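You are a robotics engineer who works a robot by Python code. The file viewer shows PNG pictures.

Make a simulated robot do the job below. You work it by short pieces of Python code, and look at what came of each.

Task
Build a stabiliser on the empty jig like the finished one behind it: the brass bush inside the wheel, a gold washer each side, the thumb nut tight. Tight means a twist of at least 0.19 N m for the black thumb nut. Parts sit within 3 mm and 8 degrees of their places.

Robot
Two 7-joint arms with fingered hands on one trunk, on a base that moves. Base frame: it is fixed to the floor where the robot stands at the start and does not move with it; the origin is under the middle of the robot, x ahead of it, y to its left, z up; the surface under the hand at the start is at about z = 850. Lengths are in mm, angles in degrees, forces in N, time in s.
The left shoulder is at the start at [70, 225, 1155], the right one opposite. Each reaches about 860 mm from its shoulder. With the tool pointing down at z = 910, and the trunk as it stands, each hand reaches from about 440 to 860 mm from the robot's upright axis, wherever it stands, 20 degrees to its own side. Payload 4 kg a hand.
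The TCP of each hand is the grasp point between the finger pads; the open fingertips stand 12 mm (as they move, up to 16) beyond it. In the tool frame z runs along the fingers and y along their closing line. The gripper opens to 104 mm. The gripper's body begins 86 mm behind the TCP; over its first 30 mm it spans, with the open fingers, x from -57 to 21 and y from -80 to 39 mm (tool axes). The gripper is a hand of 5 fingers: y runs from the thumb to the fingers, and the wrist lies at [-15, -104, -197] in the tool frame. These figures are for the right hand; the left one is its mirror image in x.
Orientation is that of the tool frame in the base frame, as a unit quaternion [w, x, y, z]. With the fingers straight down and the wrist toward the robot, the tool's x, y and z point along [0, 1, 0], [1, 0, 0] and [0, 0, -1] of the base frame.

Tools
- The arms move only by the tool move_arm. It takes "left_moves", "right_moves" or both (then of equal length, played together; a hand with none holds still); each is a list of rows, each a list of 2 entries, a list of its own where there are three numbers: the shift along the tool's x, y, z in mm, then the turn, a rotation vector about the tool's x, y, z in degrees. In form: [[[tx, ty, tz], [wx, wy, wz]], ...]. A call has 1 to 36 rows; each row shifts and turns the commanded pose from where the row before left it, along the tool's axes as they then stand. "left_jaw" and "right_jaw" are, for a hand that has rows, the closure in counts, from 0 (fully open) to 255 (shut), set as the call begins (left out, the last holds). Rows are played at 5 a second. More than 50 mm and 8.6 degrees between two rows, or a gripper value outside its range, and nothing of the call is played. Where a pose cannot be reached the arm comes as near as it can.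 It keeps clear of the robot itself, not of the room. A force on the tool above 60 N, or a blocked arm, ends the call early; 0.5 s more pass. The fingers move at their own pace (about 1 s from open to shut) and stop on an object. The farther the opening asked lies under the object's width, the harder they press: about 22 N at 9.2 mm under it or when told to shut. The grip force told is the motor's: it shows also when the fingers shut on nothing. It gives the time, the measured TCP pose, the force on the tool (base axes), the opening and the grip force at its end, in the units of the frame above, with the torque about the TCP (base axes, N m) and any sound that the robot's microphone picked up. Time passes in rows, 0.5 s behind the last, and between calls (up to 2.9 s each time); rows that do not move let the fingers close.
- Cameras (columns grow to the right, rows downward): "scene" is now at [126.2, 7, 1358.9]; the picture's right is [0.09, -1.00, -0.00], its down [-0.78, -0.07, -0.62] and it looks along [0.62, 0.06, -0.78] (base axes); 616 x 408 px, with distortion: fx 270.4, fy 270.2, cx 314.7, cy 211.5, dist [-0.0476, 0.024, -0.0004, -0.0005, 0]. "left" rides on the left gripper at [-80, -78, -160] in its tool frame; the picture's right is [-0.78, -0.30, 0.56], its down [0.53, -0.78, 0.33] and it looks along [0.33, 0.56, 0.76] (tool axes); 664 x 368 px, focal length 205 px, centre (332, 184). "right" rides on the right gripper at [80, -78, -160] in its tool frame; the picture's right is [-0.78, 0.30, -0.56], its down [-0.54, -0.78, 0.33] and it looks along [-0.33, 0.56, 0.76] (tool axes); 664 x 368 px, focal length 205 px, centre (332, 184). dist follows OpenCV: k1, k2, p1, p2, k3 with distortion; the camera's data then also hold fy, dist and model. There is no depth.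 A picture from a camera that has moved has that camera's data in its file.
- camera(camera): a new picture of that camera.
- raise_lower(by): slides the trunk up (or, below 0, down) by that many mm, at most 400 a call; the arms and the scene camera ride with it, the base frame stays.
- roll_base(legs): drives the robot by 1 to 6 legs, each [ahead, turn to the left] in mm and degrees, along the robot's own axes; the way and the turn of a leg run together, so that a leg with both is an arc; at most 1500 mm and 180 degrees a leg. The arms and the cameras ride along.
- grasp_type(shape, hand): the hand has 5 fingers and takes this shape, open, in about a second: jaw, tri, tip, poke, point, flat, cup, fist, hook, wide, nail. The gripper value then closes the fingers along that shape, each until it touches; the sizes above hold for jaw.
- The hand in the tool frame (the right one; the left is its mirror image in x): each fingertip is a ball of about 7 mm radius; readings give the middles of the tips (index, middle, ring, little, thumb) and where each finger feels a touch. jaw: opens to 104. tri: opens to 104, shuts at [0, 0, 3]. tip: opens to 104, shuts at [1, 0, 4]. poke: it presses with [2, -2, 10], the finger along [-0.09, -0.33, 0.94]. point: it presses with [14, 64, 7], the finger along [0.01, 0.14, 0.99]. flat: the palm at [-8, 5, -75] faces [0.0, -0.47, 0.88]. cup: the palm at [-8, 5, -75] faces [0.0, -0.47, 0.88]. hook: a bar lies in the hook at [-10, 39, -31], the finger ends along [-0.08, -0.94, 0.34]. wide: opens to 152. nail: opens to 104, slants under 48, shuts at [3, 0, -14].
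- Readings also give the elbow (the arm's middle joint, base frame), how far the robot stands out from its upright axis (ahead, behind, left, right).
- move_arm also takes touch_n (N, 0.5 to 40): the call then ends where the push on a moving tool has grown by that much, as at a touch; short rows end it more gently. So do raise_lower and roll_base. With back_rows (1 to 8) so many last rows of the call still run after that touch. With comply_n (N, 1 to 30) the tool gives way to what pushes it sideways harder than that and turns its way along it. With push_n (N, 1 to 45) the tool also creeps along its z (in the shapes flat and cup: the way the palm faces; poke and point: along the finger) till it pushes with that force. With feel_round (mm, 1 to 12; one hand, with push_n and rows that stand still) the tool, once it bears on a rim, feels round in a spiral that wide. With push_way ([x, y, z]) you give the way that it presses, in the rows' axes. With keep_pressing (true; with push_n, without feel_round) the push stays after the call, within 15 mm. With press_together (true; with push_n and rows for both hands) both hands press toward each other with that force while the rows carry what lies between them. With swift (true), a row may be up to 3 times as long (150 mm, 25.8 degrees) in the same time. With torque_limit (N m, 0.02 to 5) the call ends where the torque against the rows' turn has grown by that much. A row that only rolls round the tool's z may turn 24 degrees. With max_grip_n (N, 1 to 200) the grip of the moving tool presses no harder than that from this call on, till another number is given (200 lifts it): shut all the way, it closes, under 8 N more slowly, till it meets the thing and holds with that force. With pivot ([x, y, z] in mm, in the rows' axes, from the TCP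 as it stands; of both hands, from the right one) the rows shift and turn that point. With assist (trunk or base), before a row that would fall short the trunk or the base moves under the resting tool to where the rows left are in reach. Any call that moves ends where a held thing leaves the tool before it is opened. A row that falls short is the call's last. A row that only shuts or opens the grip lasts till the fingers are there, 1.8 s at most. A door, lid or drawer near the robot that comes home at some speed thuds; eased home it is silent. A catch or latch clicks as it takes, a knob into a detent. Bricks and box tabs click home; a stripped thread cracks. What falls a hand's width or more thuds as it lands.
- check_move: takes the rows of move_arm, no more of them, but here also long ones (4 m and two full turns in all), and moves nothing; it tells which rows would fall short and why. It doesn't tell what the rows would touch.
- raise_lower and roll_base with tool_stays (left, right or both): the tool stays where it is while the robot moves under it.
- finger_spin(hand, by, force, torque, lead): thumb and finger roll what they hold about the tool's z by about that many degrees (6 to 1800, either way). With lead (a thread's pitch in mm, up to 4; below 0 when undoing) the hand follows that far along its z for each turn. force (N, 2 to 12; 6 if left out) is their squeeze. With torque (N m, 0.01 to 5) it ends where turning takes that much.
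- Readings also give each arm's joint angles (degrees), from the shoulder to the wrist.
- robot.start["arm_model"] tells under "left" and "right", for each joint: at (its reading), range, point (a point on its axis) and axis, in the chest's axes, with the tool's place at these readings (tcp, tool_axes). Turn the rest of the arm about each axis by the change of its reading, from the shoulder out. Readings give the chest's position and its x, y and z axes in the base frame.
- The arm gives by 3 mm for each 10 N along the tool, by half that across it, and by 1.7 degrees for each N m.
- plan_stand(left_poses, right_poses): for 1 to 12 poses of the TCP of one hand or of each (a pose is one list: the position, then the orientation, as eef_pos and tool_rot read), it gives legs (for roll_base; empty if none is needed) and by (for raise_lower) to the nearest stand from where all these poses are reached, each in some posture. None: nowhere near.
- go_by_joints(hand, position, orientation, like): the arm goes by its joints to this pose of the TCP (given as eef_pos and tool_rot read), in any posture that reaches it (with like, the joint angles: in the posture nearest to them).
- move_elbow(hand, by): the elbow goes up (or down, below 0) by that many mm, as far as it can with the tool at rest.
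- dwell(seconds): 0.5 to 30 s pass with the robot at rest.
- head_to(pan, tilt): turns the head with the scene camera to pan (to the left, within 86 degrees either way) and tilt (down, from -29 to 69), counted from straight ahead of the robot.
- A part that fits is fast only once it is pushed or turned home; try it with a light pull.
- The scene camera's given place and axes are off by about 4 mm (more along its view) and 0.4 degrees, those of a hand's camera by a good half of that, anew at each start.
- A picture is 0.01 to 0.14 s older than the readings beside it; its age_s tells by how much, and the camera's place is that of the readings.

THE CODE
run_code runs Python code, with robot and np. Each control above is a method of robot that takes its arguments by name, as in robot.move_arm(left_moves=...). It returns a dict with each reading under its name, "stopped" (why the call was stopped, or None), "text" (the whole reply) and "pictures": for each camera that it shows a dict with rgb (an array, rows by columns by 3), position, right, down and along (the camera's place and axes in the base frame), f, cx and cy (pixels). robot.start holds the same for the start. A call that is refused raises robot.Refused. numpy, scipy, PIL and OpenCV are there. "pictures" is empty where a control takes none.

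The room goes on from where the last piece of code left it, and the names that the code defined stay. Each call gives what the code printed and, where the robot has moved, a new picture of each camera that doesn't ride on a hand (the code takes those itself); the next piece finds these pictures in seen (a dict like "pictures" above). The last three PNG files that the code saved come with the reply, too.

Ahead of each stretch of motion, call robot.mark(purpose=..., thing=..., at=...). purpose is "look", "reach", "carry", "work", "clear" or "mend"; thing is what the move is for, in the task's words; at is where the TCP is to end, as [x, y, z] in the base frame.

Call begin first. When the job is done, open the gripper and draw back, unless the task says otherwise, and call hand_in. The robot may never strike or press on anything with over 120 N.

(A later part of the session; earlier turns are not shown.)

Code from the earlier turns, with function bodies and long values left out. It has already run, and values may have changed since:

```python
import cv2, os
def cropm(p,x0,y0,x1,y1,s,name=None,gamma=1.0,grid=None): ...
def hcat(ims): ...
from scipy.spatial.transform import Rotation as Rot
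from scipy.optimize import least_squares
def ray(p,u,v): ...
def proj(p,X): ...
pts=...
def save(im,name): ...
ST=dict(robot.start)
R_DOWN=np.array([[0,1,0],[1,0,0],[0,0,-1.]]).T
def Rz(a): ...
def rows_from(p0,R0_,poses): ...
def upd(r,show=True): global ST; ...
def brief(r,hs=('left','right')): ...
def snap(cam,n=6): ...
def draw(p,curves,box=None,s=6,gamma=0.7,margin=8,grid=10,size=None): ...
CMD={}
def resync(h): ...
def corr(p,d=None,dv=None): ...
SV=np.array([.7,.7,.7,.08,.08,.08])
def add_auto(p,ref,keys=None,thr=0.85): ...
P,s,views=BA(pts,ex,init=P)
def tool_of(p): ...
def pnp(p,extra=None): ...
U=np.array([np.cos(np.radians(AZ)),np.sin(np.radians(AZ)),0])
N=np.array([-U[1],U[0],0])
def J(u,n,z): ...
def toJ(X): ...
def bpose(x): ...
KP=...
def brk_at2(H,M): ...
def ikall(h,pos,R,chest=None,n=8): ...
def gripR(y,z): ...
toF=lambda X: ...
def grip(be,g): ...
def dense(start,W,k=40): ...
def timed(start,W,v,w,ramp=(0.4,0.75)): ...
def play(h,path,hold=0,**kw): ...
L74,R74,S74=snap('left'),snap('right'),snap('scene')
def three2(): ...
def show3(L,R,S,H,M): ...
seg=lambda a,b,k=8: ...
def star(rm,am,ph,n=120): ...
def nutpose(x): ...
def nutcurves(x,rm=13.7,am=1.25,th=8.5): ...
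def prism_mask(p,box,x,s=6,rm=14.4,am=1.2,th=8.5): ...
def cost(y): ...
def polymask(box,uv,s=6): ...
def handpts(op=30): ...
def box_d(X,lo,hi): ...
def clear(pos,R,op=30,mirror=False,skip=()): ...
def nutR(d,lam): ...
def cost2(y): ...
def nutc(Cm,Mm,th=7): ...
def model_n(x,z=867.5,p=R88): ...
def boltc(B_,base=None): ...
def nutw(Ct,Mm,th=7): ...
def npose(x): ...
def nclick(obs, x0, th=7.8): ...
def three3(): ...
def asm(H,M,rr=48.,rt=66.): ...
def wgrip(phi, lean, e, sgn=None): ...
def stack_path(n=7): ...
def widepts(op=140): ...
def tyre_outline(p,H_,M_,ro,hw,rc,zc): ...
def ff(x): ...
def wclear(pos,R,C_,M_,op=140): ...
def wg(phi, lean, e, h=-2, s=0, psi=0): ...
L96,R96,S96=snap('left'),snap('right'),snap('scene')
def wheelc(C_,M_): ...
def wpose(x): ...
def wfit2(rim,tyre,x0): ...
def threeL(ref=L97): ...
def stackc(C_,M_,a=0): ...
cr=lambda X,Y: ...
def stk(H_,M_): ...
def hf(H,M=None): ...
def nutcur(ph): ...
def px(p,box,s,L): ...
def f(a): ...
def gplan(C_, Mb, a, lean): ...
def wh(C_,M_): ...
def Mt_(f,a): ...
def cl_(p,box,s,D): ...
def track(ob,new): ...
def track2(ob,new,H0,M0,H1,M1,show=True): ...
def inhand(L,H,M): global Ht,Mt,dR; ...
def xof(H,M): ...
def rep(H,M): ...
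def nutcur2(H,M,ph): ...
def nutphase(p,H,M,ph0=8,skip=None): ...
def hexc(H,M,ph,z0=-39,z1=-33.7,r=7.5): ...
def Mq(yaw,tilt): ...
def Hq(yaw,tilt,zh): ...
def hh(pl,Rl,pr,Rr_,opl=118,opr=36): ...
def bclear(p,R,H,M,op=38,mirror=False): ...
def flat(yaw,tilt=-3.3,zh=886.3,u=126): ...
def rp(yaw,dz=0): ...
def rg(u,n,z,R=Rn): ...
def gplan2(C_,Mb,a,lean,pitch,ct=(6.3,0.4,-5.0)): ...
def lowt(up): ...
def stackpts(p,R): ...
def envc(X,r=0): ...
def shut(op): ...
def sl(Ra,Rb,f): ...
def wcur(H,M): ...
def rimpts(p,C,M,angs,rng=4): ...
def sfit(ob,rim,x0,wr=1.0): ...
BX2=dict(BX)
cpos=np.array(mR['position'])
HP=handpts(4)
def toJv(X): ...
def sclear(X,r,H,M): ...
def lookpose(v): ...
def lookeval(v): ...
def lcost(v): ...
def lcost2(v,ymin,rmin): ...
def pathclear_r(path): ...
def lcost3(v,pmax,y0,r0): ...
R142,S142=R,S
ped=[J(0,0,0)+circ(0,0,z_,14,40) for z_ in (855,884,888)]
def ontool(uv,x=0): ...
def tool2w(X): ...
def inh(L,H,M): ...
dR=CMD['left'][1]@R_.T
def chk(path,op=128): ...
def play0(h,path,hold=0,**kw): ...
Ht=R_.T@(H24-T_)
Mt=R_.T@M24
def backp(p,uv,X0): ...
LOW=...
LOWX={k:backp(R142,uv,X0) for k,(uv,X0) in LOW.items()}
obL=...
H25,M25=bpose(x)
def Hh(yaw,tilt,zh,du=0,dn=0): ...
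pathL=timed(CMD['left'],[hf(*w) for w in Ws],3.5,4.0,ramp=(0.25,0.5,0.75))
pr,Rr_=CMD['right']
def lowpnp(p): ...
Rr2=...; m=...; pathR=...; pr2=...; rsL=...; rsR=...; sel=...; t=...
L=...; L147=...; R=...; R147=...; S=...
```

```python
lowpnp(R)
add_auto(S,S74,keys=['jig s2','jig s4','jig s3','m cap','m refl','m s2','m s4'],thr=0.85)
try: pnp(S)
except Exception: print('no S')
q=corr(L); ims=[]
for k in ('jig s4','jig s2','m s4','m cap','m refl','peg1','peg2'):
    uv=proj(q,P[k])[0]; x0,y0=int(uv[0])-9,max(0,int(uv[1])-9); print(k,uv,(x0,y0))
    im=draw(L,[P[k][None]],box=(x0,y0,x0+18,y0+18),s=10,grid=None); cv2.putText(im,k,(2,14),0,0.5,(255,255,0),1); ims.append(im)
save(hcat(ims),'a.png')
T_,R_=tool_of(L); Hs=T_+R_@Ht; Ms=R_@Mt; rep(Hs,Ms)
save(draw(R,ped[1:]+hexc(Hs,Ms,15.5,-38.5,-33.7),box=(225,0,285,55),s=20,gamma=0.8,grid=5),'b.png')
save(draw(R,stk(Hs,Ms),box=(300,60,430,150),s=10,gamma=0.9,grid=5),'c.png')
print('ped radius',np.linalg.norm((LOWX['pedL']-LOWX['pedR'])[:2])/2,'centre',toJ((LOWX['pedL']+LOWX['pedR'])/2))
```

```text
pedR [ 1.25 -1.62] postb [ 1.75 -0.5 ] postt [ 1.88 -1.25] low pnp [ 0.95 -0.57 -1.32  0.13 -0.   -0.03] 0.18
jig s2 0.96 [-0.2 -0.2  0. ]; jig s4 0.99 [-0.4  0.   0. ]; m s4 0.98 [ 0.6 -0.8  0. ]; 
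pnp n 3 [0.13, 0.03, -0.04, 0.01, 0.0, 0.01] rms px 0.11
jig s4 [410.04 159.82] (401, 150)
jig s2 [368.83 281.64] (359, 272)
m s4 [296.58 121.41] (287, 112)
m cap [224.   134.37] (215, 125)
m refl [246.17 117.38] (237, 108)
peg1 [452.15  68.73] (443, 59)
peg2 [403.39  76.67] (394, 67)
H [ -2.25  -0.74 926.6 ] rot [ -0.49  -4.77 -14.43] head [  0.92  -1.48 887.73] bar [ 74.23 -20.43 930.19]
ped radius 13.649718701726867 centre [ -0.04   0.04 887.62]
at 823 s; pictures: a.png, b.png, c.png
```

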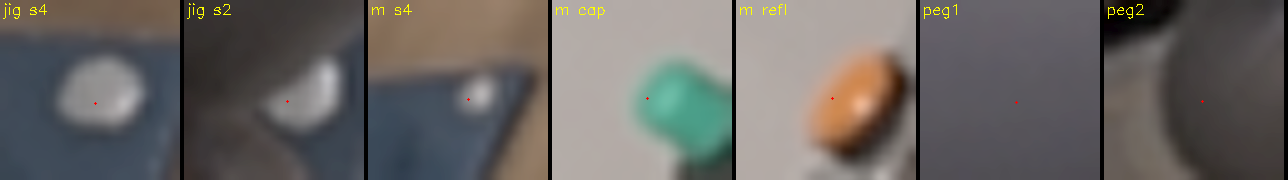

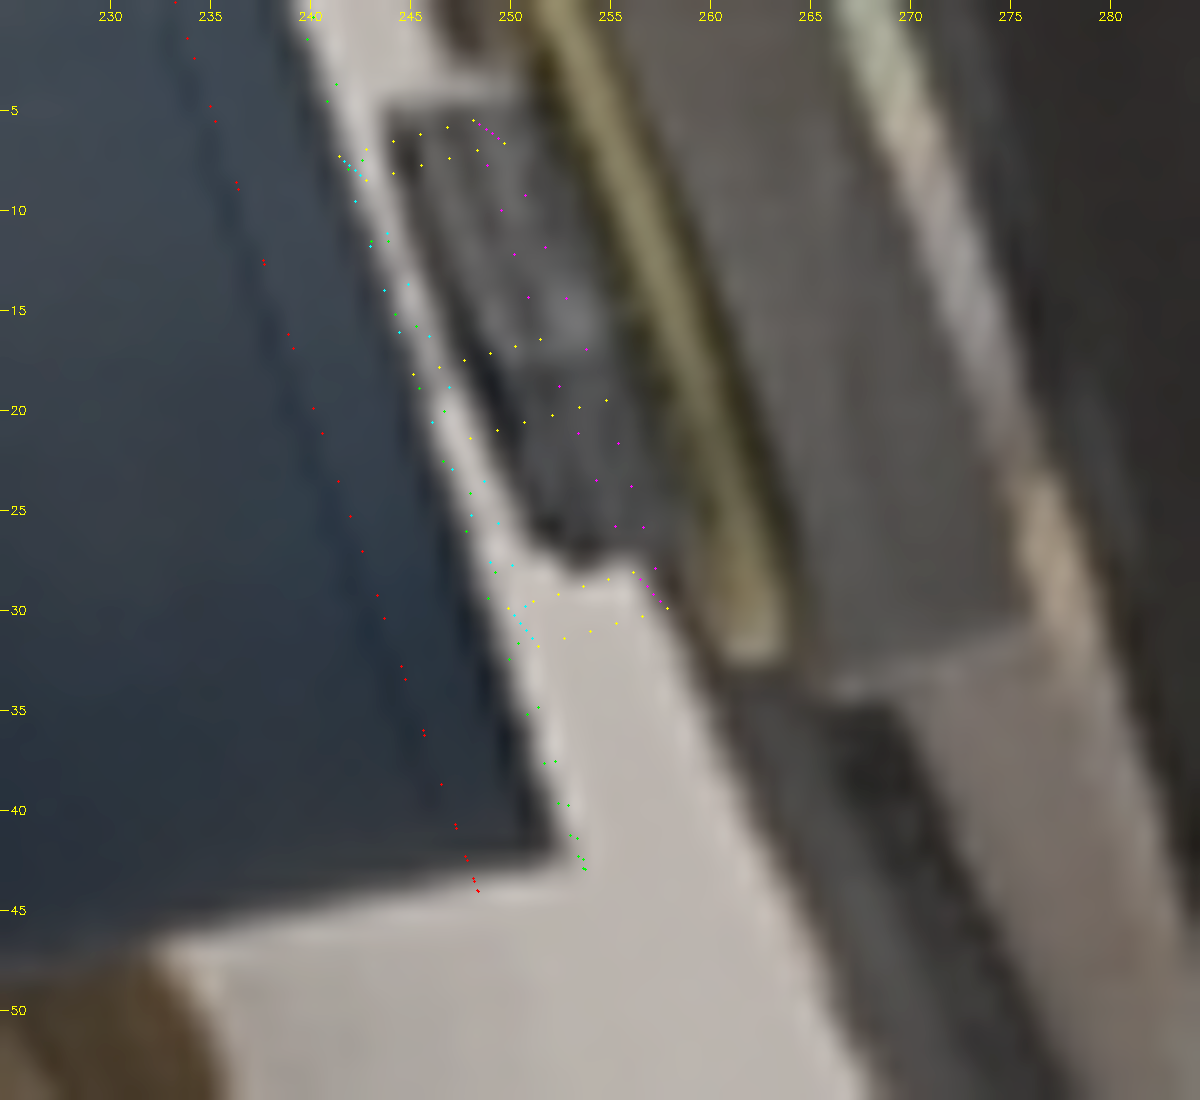

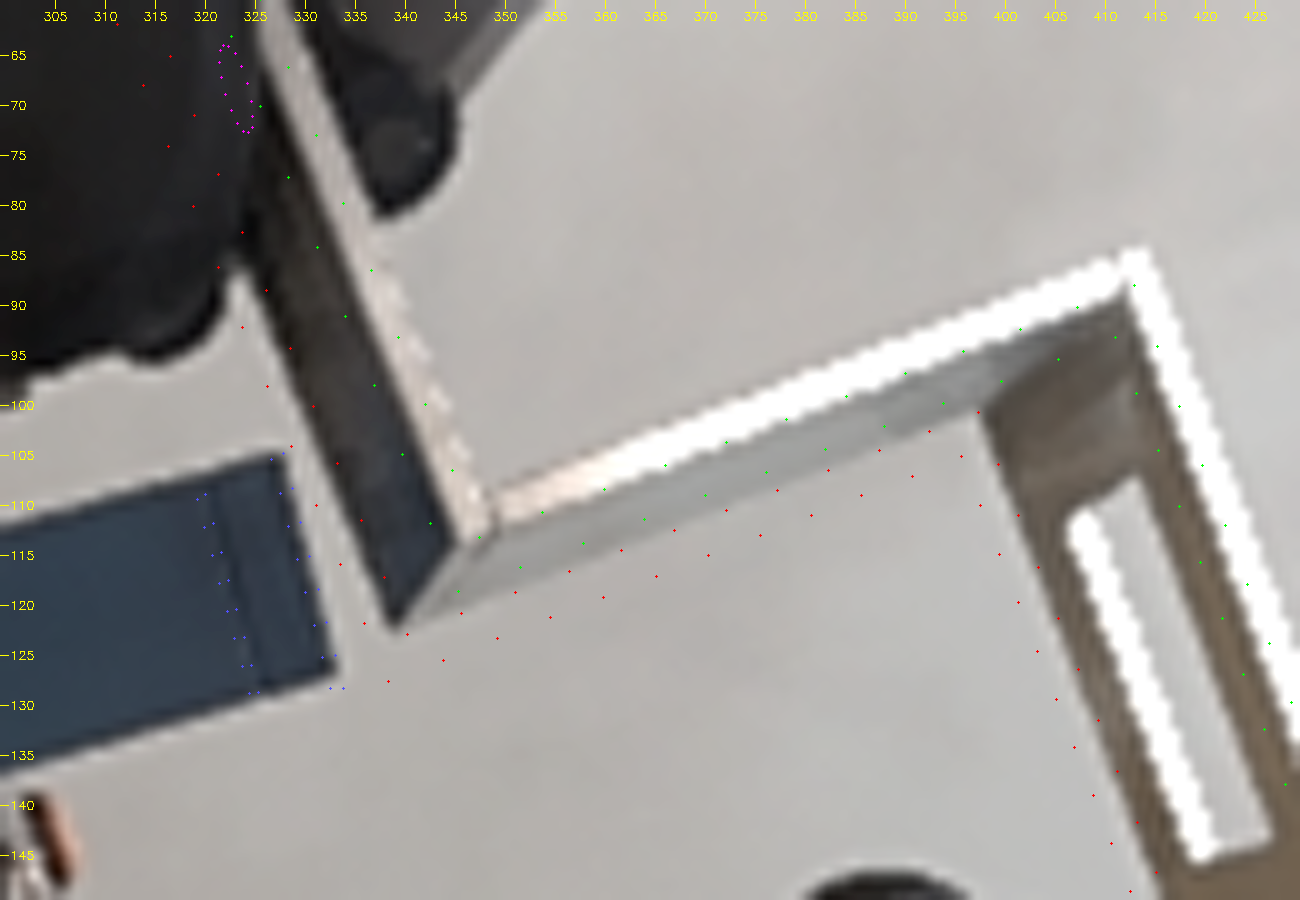

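```python
for k,uv in {'jig s4':(410.6,158.8),'m s4':(297.3,120.9),'jig s2':(370.3,280.8),'m refl':(247.8,117.3)}.items(): pts[k].append((L,*uv))
pnp(L)
KP['in_p']=(91,12,52)
obR=cl_(R,(300,60),10,{'tm':(1143,248),'lout_m':(457,547),'lout_p':(394,632),'lin_m':(489,492),'in_p':(977,408)})
obL2=track2(obL,dict(left=L),H25,M25,*(lambda T_,R_:(T_+R_@Ht,R_@Mt))(*tool_of(L)))
if len(obL2)<5: obL2=cl_(L,(270,0),4,{'tp':(216,323),'tm':(312,327),'h2':(316,664),'s1p':(281,249),'s1m':(320,249),'s2p':(374,96),'s2m':(416,87),'lin_m':(448,510),'lin_p':(366,497),'em':(470,40)})
T_,R_=tool_of(L); Hs=T_+R_@Ht; Ms=R_@Mt; rep(Hs,Ms)
rim=rimpts(L,Hs+Ms@[0,0,-18.5],Ms,list(range(30,100,15))+list(range(225,335,15)))
x=sfit(obR+obL2,rim,xof(Hs,Ms)); H26,M26=bpose(x); rep(H26,M26); inh(L,H26,M26)
def lat(p,uv):
    q=corr(p); o=np.array(q['position']); X=backp(p,uv,J(0,0,890)); d=(J(0,0,0)-o)[:2]; d/=np.linalg.norm(d); e=np.array([d[1],-d[0]])
    o_,dd=ray(q,*uv); s=((J(0,0,0)-o)[:2]@d)/(dd[:2]@d); X=o+dd*s
    return round(float((X-J(0,0,0))[:2]@e),2),round(float(X[2]),2)
for nm,uv in dict(left=(246,4.75),right=(253.5,27.9),corner=(252,17.4),pedR=(252.5,42.2),pedtop=(243,13),botL=(243.8,7),botR=(251,25.5)).items(): print(nm,lat(R,uv))
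o=toJ(np.array(corr(R)['position'])); print('cam',o,'view az',np.degrees(np.arctan2(o[1],o[0])))
e=np.array([-o[1],o[0]])/np.hypot(*o[:2]); print('e',e,'fit head lateral',toJ(H26+M26@[0,0,-36])[:2]@e)
```

```text
pnp n 4 [0.56, 0.94, 0.35, 0.02, -0.11, 0.01] rms px 0.35
l tp 0.66 [-0.6  5.4]; l tm 0.85 [ 4.4 -4.2]; l h2 0.99 [-0.4 -0.2]; l s1p 0.86 [ 0.  -0.2]; l s1m 0.88 [-4.  1.]; l s2p 0.93 [-0.6 -0.8]; l s2m 0.99 [-2.2  0.2]; l lin_m 0.85 [-0.6 -0.6]; l lin_p 0.71 [-5.2  8. ]; l em 0.9 [-1.6  0. ]; 
H [ -3.44  -0.22 927.15] rot [ -0.4   -4.71 -14.42] head [ -0.31  -0.89 888.28] bar [ 73.04 -19.91 930.64]
[493.92, 72.32, 927.17, -0.4, -5.44, -14.44] [-0.2 -0.5  1.1  0.8  0.4  1.8 -0.   0.8 -0.9  1.1 -0.5  1.1 -2.3  1.2  1.7 -0.6 -2.1  0.3  0.2 -0.8  0.6  2.4  0.5 -0.6  1.6  0.9 -0.3 -0.7 -0.4 -0.3  0.
 -0.   0.2  0.4  0.7]
H [ -4.38  -0.04 927.17] rot [ -0.4   -5.44 -14.44] head [ -0.76  -0.77 888.34] bar [ 72.05 -19.75 931.65]
in hand: C [ 2.3  0.4 -2.5] lean 2.3 pitch 2.7 a 58.3
left (-7.53, 891.07)
right (5.33, 891.23)
corner (-0.5, 892.43)
pedR (13.39, 887.33)
pedtop (-3.65, 887.38)
botL (-6.61, 889.17)
botR (3.75, 890.03)
cam [  78.64 -180.05  883.89] view az -66.40633222269871
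e [0.92 0.4 ] fit head lateral -1.2398691382080704
at 823 s; pictures: none, as the robot has not moved
```

```python
p0,R0=CMD['left']; d=0.46*U+1.05*N
path=[(p0+d*f-[0,0,z_],R0) for f,z_ in ((0.6,0.1),(1,0.4),(1,1.0),(1,1.8),(1,2.6),(1,3.4),(1,4.2),(1,4.9))]
robot.mark(purpose="mend",thing="bolt head into the hex pocket",at=[float(x) for x in path[-1][0]])
r=play0('left',path,hold=2,touch_n=5)
L,R=snap('left',2),snap('right',3); L148,R148=L,R
lowpnp(R)
save(hcat([cropm(R147,225,0,285,55,11,None,0.8,5),cropm(R,225,0,285,55,11,None,0.8,5)]),'b.png')
save(hcat([cropm(R147,300,80,360,135,11,None,0.8,5),cropm(R,300,80,360,135,11,None,0.8,5)]),'c.png')
```

```text
stopped: None
t: 825.1 | left joints allow a turn about the tool's z of: [150.0, -180.0]
left pos [493.   67.7 902.3] rot [ -5.11  -3.92 -61.89] F [1.8, -1.7, -2.1] T [0.02, 0.02, 0.0] w 114.0 gf 21.9 wide
   tips [[-7.0, 65.3, -2.2], [11.2, 62.9, 4.7], [27.1, 58.0, 0.7], [43.5, 56.6, -19.3], [0.2, -67.2, -1.9]] q [62.8, 38.1, -64.7, 95.5, 80.3, -57.6, -12.6]
    left_mean force: [1.89, -0.54, -1.81]
    left_touch: [[-5.7, 60.8, -14.1], [11.0, 60.1, 3.7], [25.3, 54.3, -3.2], -, [-0.1, -60.0, -17.3]]
pedR [ 0.88 -1.75] postb [ 1.75 -0.75] postt [ 2.12 -1.12] low pnp [ 1.25 -0.65 -1.37  0.11 -0.   -0.03] 0.23
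at 825 s; pictures: scene, b.png, c.png
```

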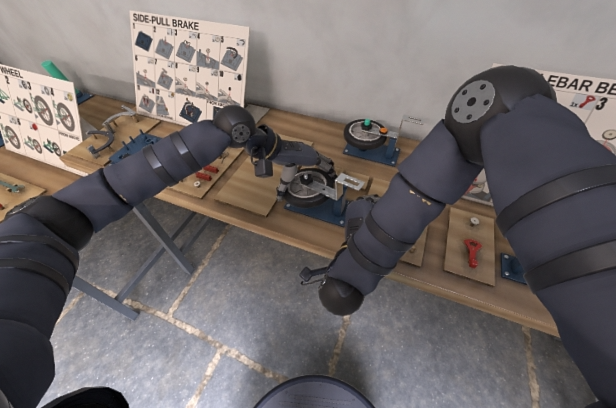

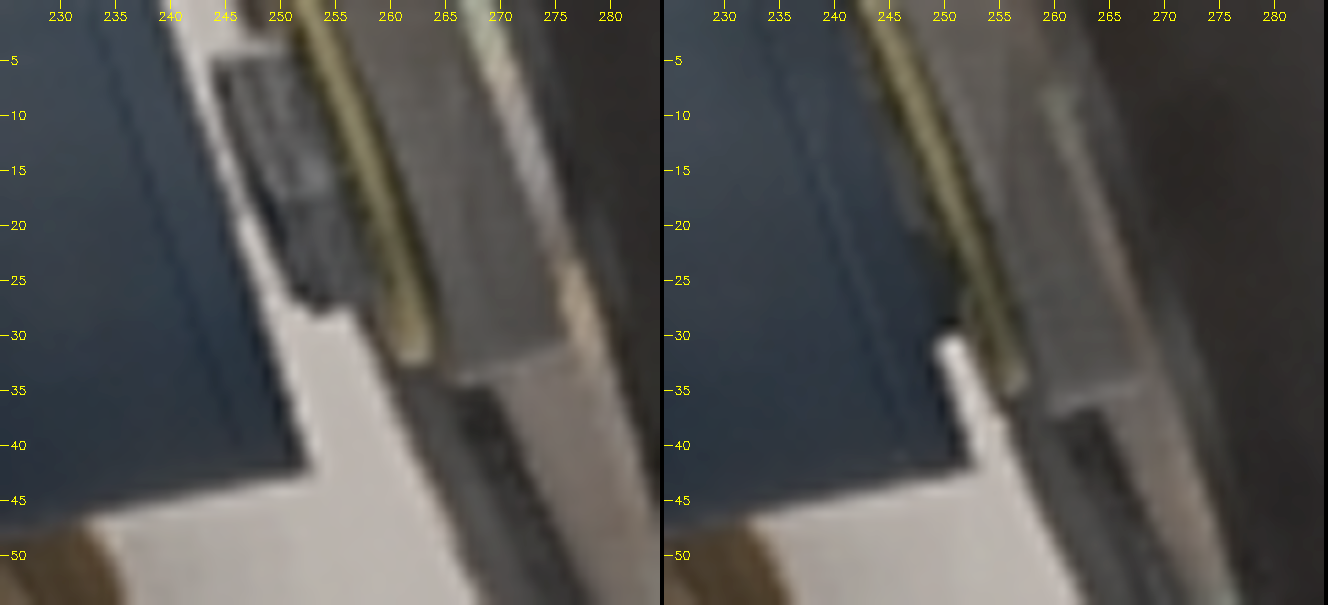

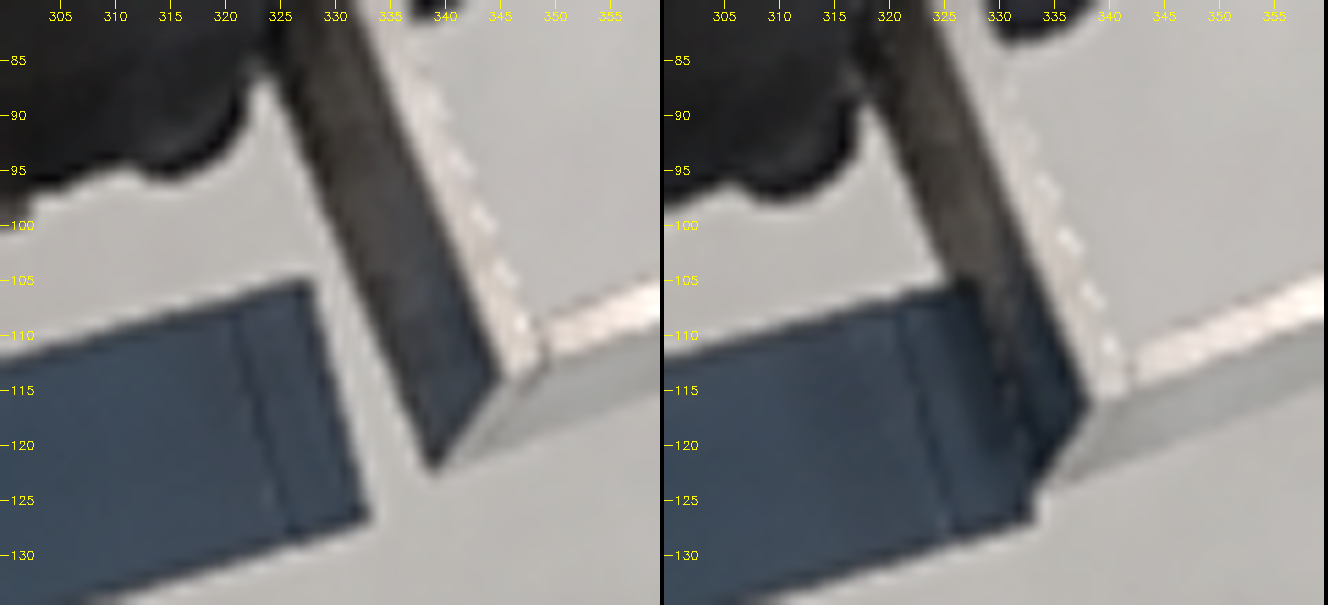

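```python
add_auto(L,L147,keys=['jig s4','m s4','m refl'],thr=0.8); pnp(L)
obL147=cl_(L147,(270,0),4,{'tp':(216,323),'tm':(312,327),'h2':(316,664),'s1p':(281,249),'s1m':(320,249),'s2p':(374,96),'s2m':(416,87),'lin_m':(448,510),'em':(470,40)})
T_,R_=tool_of(L147); Hi,Mi=R_.T@(H26-T_),R_.T@M26; T_,R_=tool_of(L); Hs,Ms=T_+R_@Hi,R_@Mi
ob=track2(obL147+obR,dict(left=L,right=R),H26,M26,Hs,Ms)
rim=rimpts(L,Hs+Ms@[0,0,-18.5],Ms,list(range(30,100,15))+list(range(225,335,15)))
x=sfit(ob,rim,xof(Hs,Ms)); H27,M27=bpose(x); rep(H27,M27); inh(L,H27,M27); ob148=ob
print('underside over lip corner',toJ(H27+M27@[72,2,-3]))
resync('right'); pr0,Rr0=CMD['right']; HP30=handpts(30)
def pushpose(yaw,gap,Rp,tilt=-5.0,zh=883.8):
    H_,M_=Hq(yaw,tilt,zh),Mq(yaw,tilt); e_=H_+M_@[118,-12,53.5]
    return e_-M_[:,1]*gap-Rp@[1.5,33.5,-4],Rp
Rp=Rz(-20)@Rot.from_euler('x',12,degrees=True).as_matrix()@Rot.from_euler('y',-20,degrees=True).as_matrix()@R_DOWN
pre=pushpose(-14.5,12,Rp); print(toJ(pre[0]),'wrist',toJ(pre[0]+Rp@[-15,-104,-197]),'cam',toJ(pre[0]+Rp@cpos))
Wp=[(pr0+14*U-10*N+[0,0,12],sl(Rr0,Rp,0.2)),(J(178,-62,955),sl(Rr0,Rp,0.7)),(pre[0]+18*U-10*N,sl(Rr0,Rp,0.97)),pre]
pathR=timed(CMD['right'],Wp,14,5)
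pl,Rl=CMD['left']
print(len(pathR),[round(sclear(p+HP30[:,:3]@R_.T,HP30[:,3],H27,M27)) for p,R_ in pathR],pathclear_r(pathR),min(hh(pl,Rl,p,R_,118,30) for p,R_ in pathR))
pushp=[pushpose(y_,0,Rp) for y_ in np.linspace(-14.5,1.5,9)]
print('hh push',min(hh(pl,Rl,p,R_,118,30) for p,R_ in pushp))
for y_,(p,R_) in list(zip(np.linspace(-14.5,1.5,9),pushp))[::4]:
    X=p+HP30[:,:3]@R_.T; print([round(sclear(X[i:i+1],HP30[i:i+1,3],Hq(y_,-5,883.8),Mq(y_,-5))) for i in range(19)])
print(robot.check_move(right_moves=rows_from(*CMD['right'],pathR+pushp))['text'][:300])
```

```text
jig s4 0.99 [ 0.6 -0.4  0. ]; m s4 0.99 [-0.4  0.4  0. ]; m refl 0.97 [-3.4  2.2  0. ]; 
pnp n 3 [-0.63, 0.56, 0.47, -0.01, -0.04, -0.01] rms px 0.23
l tp 0.97 [0.  1.2]; l tm 0.91 [1. 2.]; l h2 1.0 [0.2 1. ]; l s1p 0.93 [0.8 0.6]; l s1m 0.88 [0.4 1.2]; l s2p 0.98 [-0.2  1.2]; l s2m 0.99 [0.4 1.2]; l lin_m 0.87 [-1.4 -1. ]; l em 0.89 [-0.2  1.4]; r tm 0.98 [-2.   0.2]; r lout_m 0.99 [-2.4  1.2]; r lout_p 0.62 [-7.4  5.4]; r lin_m 0.93 [-2.4  0.8]; r in_p 0.99 [-1.8  0. ]; 
[494.46, 71.64, 922.67, 0.42, -5.48, -14.12] [-0.1  0.3 -1.9 -0.5 -0.1  0.5 -0.6  1.7  0.2  0.6 -0.2  0.1 -0.1 -0.1  2.   3.4  1.   0.3  0.7 -0.1  1.8  0.6  0.7  1.   0.2  1.4  0.8 -0.1 -0.5 -1.7  0.1
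  0.2 -0.1 -0.1 -0.2 -0.2 -0. ]
H [ -3.87   0.66 922.67] rot [  0.42  -5.48 -14.12] head [ -0.15   0.49 883.85] bar [ 72.67 -18.61 927.08]
in hand: C [ 2.3  0.6 -1.5] lean 1.8 pitch 2.1 a 58.0
underside over lip corner [ 66.4  -14.97 926.46]
[ 96.22 -80.57 971.04] wrist [ 130.49 -248.44 1114.2 ] cam [  35.29 -204.8  1109.6 ]
17 [12, 12, 11, 12, 17, 22, 27, 32, 36, 33, 24, 15, 10, 11, 13, 11, 9] 11.2 64.0
hh push 43.1
[5, -1, 17, 37, 59, 49, 52, 65, 77, 92, 42, 22, 26, 50, 29, 31, 58, 41, 44]
[5, 0, 17, 38, 60, 48, 52, 67, 79, 95, 45, 25, 27, 53, 31, 33, 61, 43, 45]
[4, 0, 17, 38, 61, 45, 52, 67, 80, 97, 47, 27, 29, 55, 34, 35, 63, 46, 47]
every row is in reach
right fingertips at the last pose, as now bent (base frame): [[420.0, -17.0, 971.0], [401.0, -33.0, 1011.0], [389.0, -47.0, 1013.0], [382.0, -57.0, 1017.0], [426.0, -29.0, 975.0]]
at 825 s; pictures: scene
```

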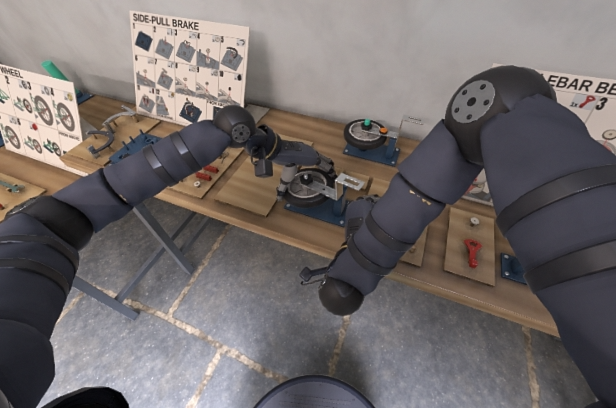

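```python
e30=min(min((box_d(toJv(p+HP30[:,:3]@R_.T),lo,hi)-HP30[:,3]).min() for lo,hi in BX2.values()) for p,R_ in pathR[2:]); print(e30); assert e30>5
robot.mark(purpose="reach",thing="bracket (to turn it over the slot)",at=[float(x) for x in pre[0]])
r=play0('right',pathR,right_jaw=180); print(ST['left_force'],ST['left_ft_torque'])
L,R,S=snap('left',3),snap('right',3),snap('scene',2); L149,R149,S149=L,R,S
save(cv2.resize(L['rgb'],None,fx=2,fy=2,interpolation=cv2.INTER_CUBIC),'a.png'); save(cv2.resize(R['rgb'],None,fx=2,fy=2,interpolation=cv2.INTER_CUBIC),'b.png')
```

```text
11.511714963843701
stopped: None
t: 828.8 | right joints allow a turn about the tool's z of: [250.0, -130.0]
right pos [387.   -1.3 970.9] rot [  7.88 -22.   -21.51] F [0.0, 0.7, 0.3] T [-0.03, 0.04, 0.02] w 31.5 gf 0.1 tip
   tips [[-0.1, 21.4, 3.9], [-9.0, -3.9, -46.6], [-24.7, -7.1, -55.0], [-35.8, -7.2, -61.7], [0.0, -22.7, 2.3]] q [107.5, 6.8, -112.9, 126.9, -130.9, 103.5, -32.2]
[2.3, -0.8, -2.5] [0.03, 0.0, 0.02]
at 829 s; pictures: scene, a.png, b.png
```

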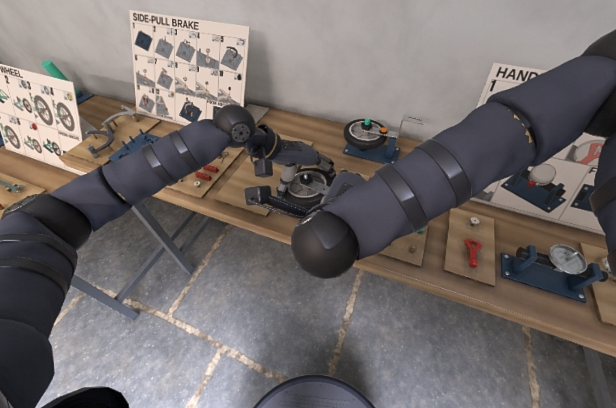

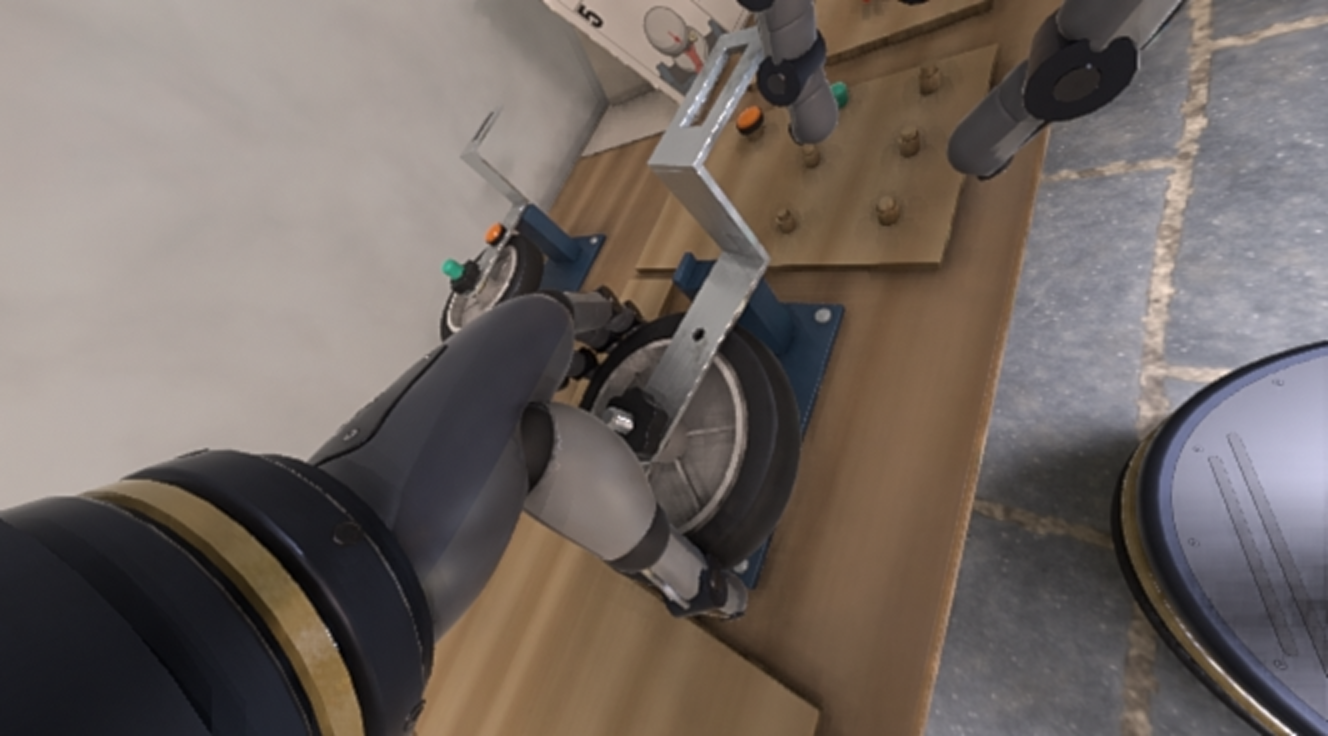

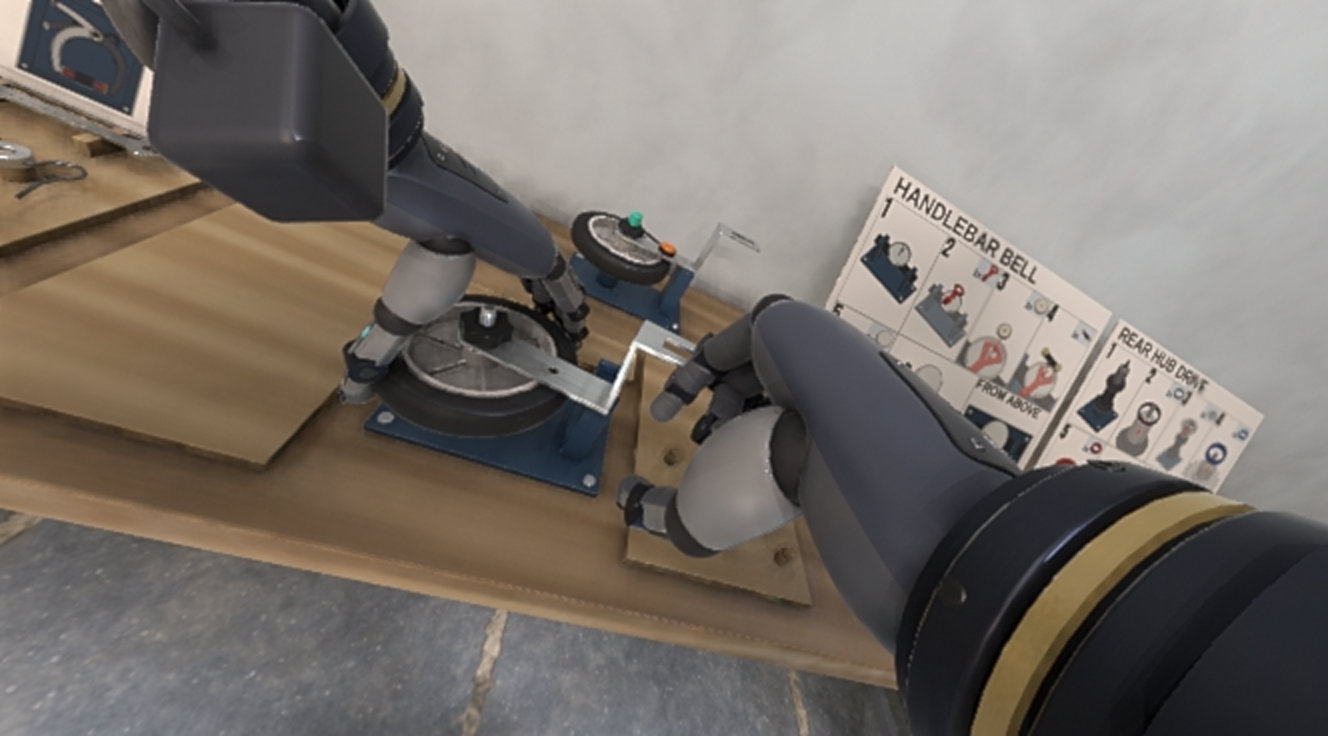

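```python
path=[pushpose(-14.5,g_,Rp) for g_ in (9,5,1.5)]+[pushpose(y_,0,Rp) for y_ in np.linspace(-13.6,-3,7)]
robot.mark(purpose="work",thing="bracket (turn it over the slot)",at=[float(x) for x in path[-1][0]])
r=play0('right',path,touch_n=4); print(ST['left_force'],ST['left_ft_torque'],ST['left_grip_width'])
L,R=snap('left',3),snap('right',3); L150,R150=L,R
add_auto(L,L147,keys=['jig s4','m s4'],thr=0.8); pnp(L)
cv_=stk(Hq(-3,-5.3,883.9),Mq(-3,-5.3))
save(draw(L,cv_,box=(280,0,420,250),s=5),'a.png'); save(draw(R,cv_,box=(170,130,360,270),s=7),'b.png')
```

```text
stopped: None
t: 832.1 | right joints allow a turn about the tool's z of: [260.0, -120.0]
right pos [416.7 -20.2 971.2] rot [  7.96 -22.08 -21.5 ] F [-0.3, -0.1, 0.0] T [0.0, 0.01, -0.02] w 31.6 gf 0.0 tip
   tips [[-0.1, 21.4, 3.9], [-9.0, -3.9, -46.6], [-24.7, -7.1, -55.0], [-36.7, -7.9, -62.6], [0.0, -22.7, 2.3]] q [108.4, 11.7, -115.5, 125.2, -134.1, 98.2, -36.2]
[-2.1, 3.0, 5.9] [-0.01, 0.05, 0.0] 100.3
jig s4 0.99 [ 1.2 -1.8  0. ]; m s4 0.99 [ 0.4 -0.8  0. ]; 
pnp n 2 [-0.86, 1.22, -0.17, 0.02, -0.0, -0.01] rms px 0.22
at 832 s; pictures: scene, a.png, b.png
```

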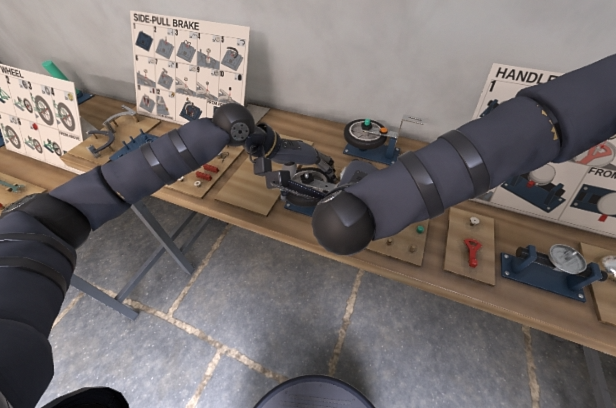

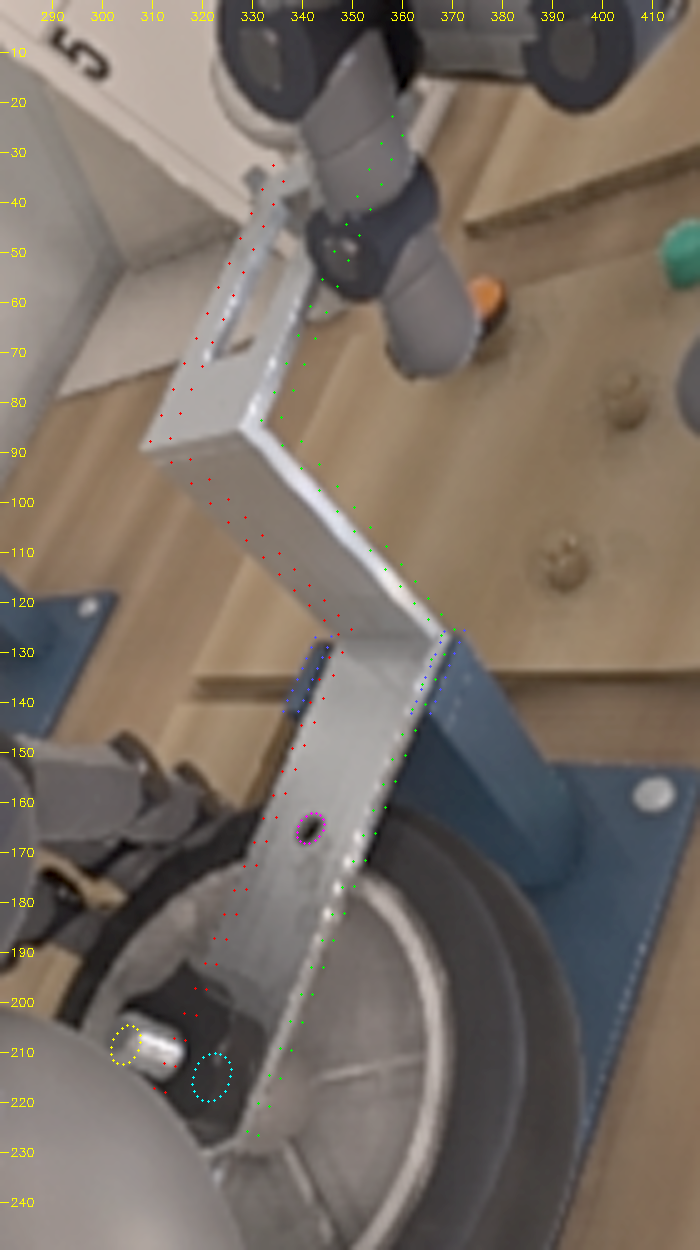

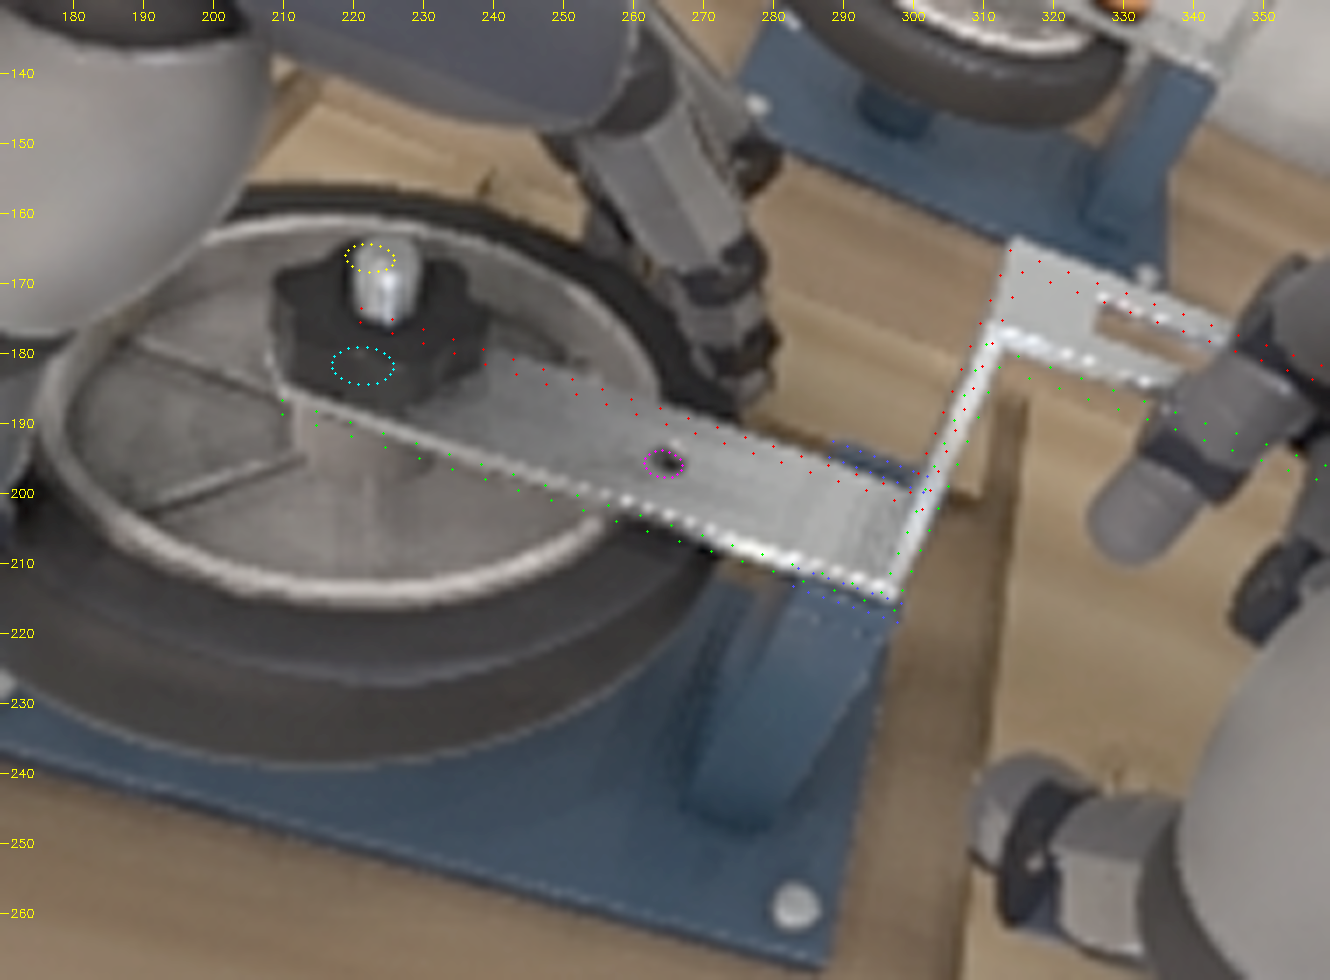

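```python
print(ST['left_fingertips'],ST['left_grip_force'],ST.get('left_touch'),ST['left_eef_pos'])
print([l for l in r['text'].split('\n') if l.startswith('left')])
add_auto(R,R96,keys=['jig s4','jig s3','m s2','m s4'],thr=0.8)
for k,uv in {'jig s4':(170+795/7-.5,130+904/7-.5),'m s2':(170+757/7-.5,130+105/7-.5)}.items():
    if not any(o[0] is R for o in pts[k]): pts[k].append((R,*uv))
pnp(R)
obL=cl_(L,(280,0),5,{'tp':(140,449),'tm':(241,430),'h2':(311,829),'s1p':(200,364),'s1m':(254,347),'lin_m':(437,637),'lin_p':(336,637)})
obR=cl_(R,(170,130),7,{'tp':(1011,236),'tm':(992,323),'h2':(668,464),'lout_m':(895,606),'tip':(386,252)})
Hs,Ms=Hq(-2,-5.3,883.9),Mq(-2,-5.3)
rim=rimpts(L,Hs+Ms@[0,0,-18.5],Ms,list(range(30,100,15))+list(range(225,335,15)))+rimpts(R,Hs+Ms@[0,0,-18.5],Ms,list(range(30,335,20)))
x=sfit(obL+obR,rim,xof(Hs,Ms)); H28,M28=bpose(x); rep(H28,M28); inh(L,H28,M28); ob150=obL+obR
print([toJ(H28+M28@np.array(v)).round(1).tolist() for v in ([71,-12,-3],[88,-12,-3],[71,12,-3],[88,12,-3])])
save(cv2.resize(L['rgb'],None,fx=2,fy=2,interpolation=cv2.INTER_CUBIC),'a.png'); save(draw(R,wcur(H28,M28),box=(140,110,360,270),s=6),'b.png')
```

```text
[[-8.5, 64.8, -0.7], [11.6, 63.2, 1.9], [28.4, 59.4, -0.3], [43.9, 56.8, -19.1], [-4.9, -58.5, 2.5]] 22.2 [[-8.0, 62.9, -6.6], [12.0, 63.2, 1.9], [29.3, 58.6, -2.9], None, [-5.3, -54.6, -14.2]] [491.3, 70.1, 905.6]
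['left_eef_pos: [491.3, 70.1, 905.6]', 'left_tool_rot: [0.053, 0.969, 0.242, -0.007]', 'left_force: [-2.1, 3.0, 5.9]', 'left_ft_torque: [-0.01, 0.05, 0.0]', 'left_grip_width: 100.3', 'left_grip_force: 22.2', 'left_shape: wide', 'left_fingertips: [[-8.5, 64.8, -0.7], [11.6, 63.2, 1.9], [28.4, 59.4, -0.3], [43.9, 56.8, -19.1], [-4.9, -58.5, 2.5]]', 'left_touch: [[-8.0, 62.9, -6.6], [12.0, 63.2, 1.9], [29.3, 58.6, -2.9], -, [-5.3, -54.6, -14.2]]', 'left_joint angles: [63.8, 38.4, -65.4, 95.7, 81.0, -57.5, -12.3]', 'left_elbow: [246.2, 416.1, 1048.3]']
jig s4 0.94 [ 1.4 -0.8  0. ]; 
pnp n 2 [-0.74, 0.44, -0.37, 0.03, 0.05, 0.03] rms px 0.14
[496.18, 70.64, 921.55, -3.0, -5.65, -4.28] [ 0.2  0.2  0.2 -0.4 -0.3  0.4  0.7  0.1 -1.4  1.   0.  -0.1  0.6 -0.   0.5  0.4 -0.3 -0.1  0.2 -0.6  0.4 -0.7  0.  -0.9 -0.3 -1.4 -0.3  0.3  0.  -0.3 -0.1
  0.  -0.3 -0.2  0.5 -0.1  0.6 -0.8 -0.3  0.   0.3  0.5]
H [ -3.39   2.59 921.55] rot [-3.   -5.65 -4.28] head [  0.37   0.42 882.79] bar [ 75.3   -3.25 926.49]
in hand: C [3.5 2.3 2.3] lean 4.0 pitch 3.9 a 48.0
[[66.4, -14.6, 926.3], [83.3, -15.8, 928.0], [68.3, 9.3, 925.1], [85.2, 8.1, 926.8]]
at 832 s; pictures: a.png, b.png
```

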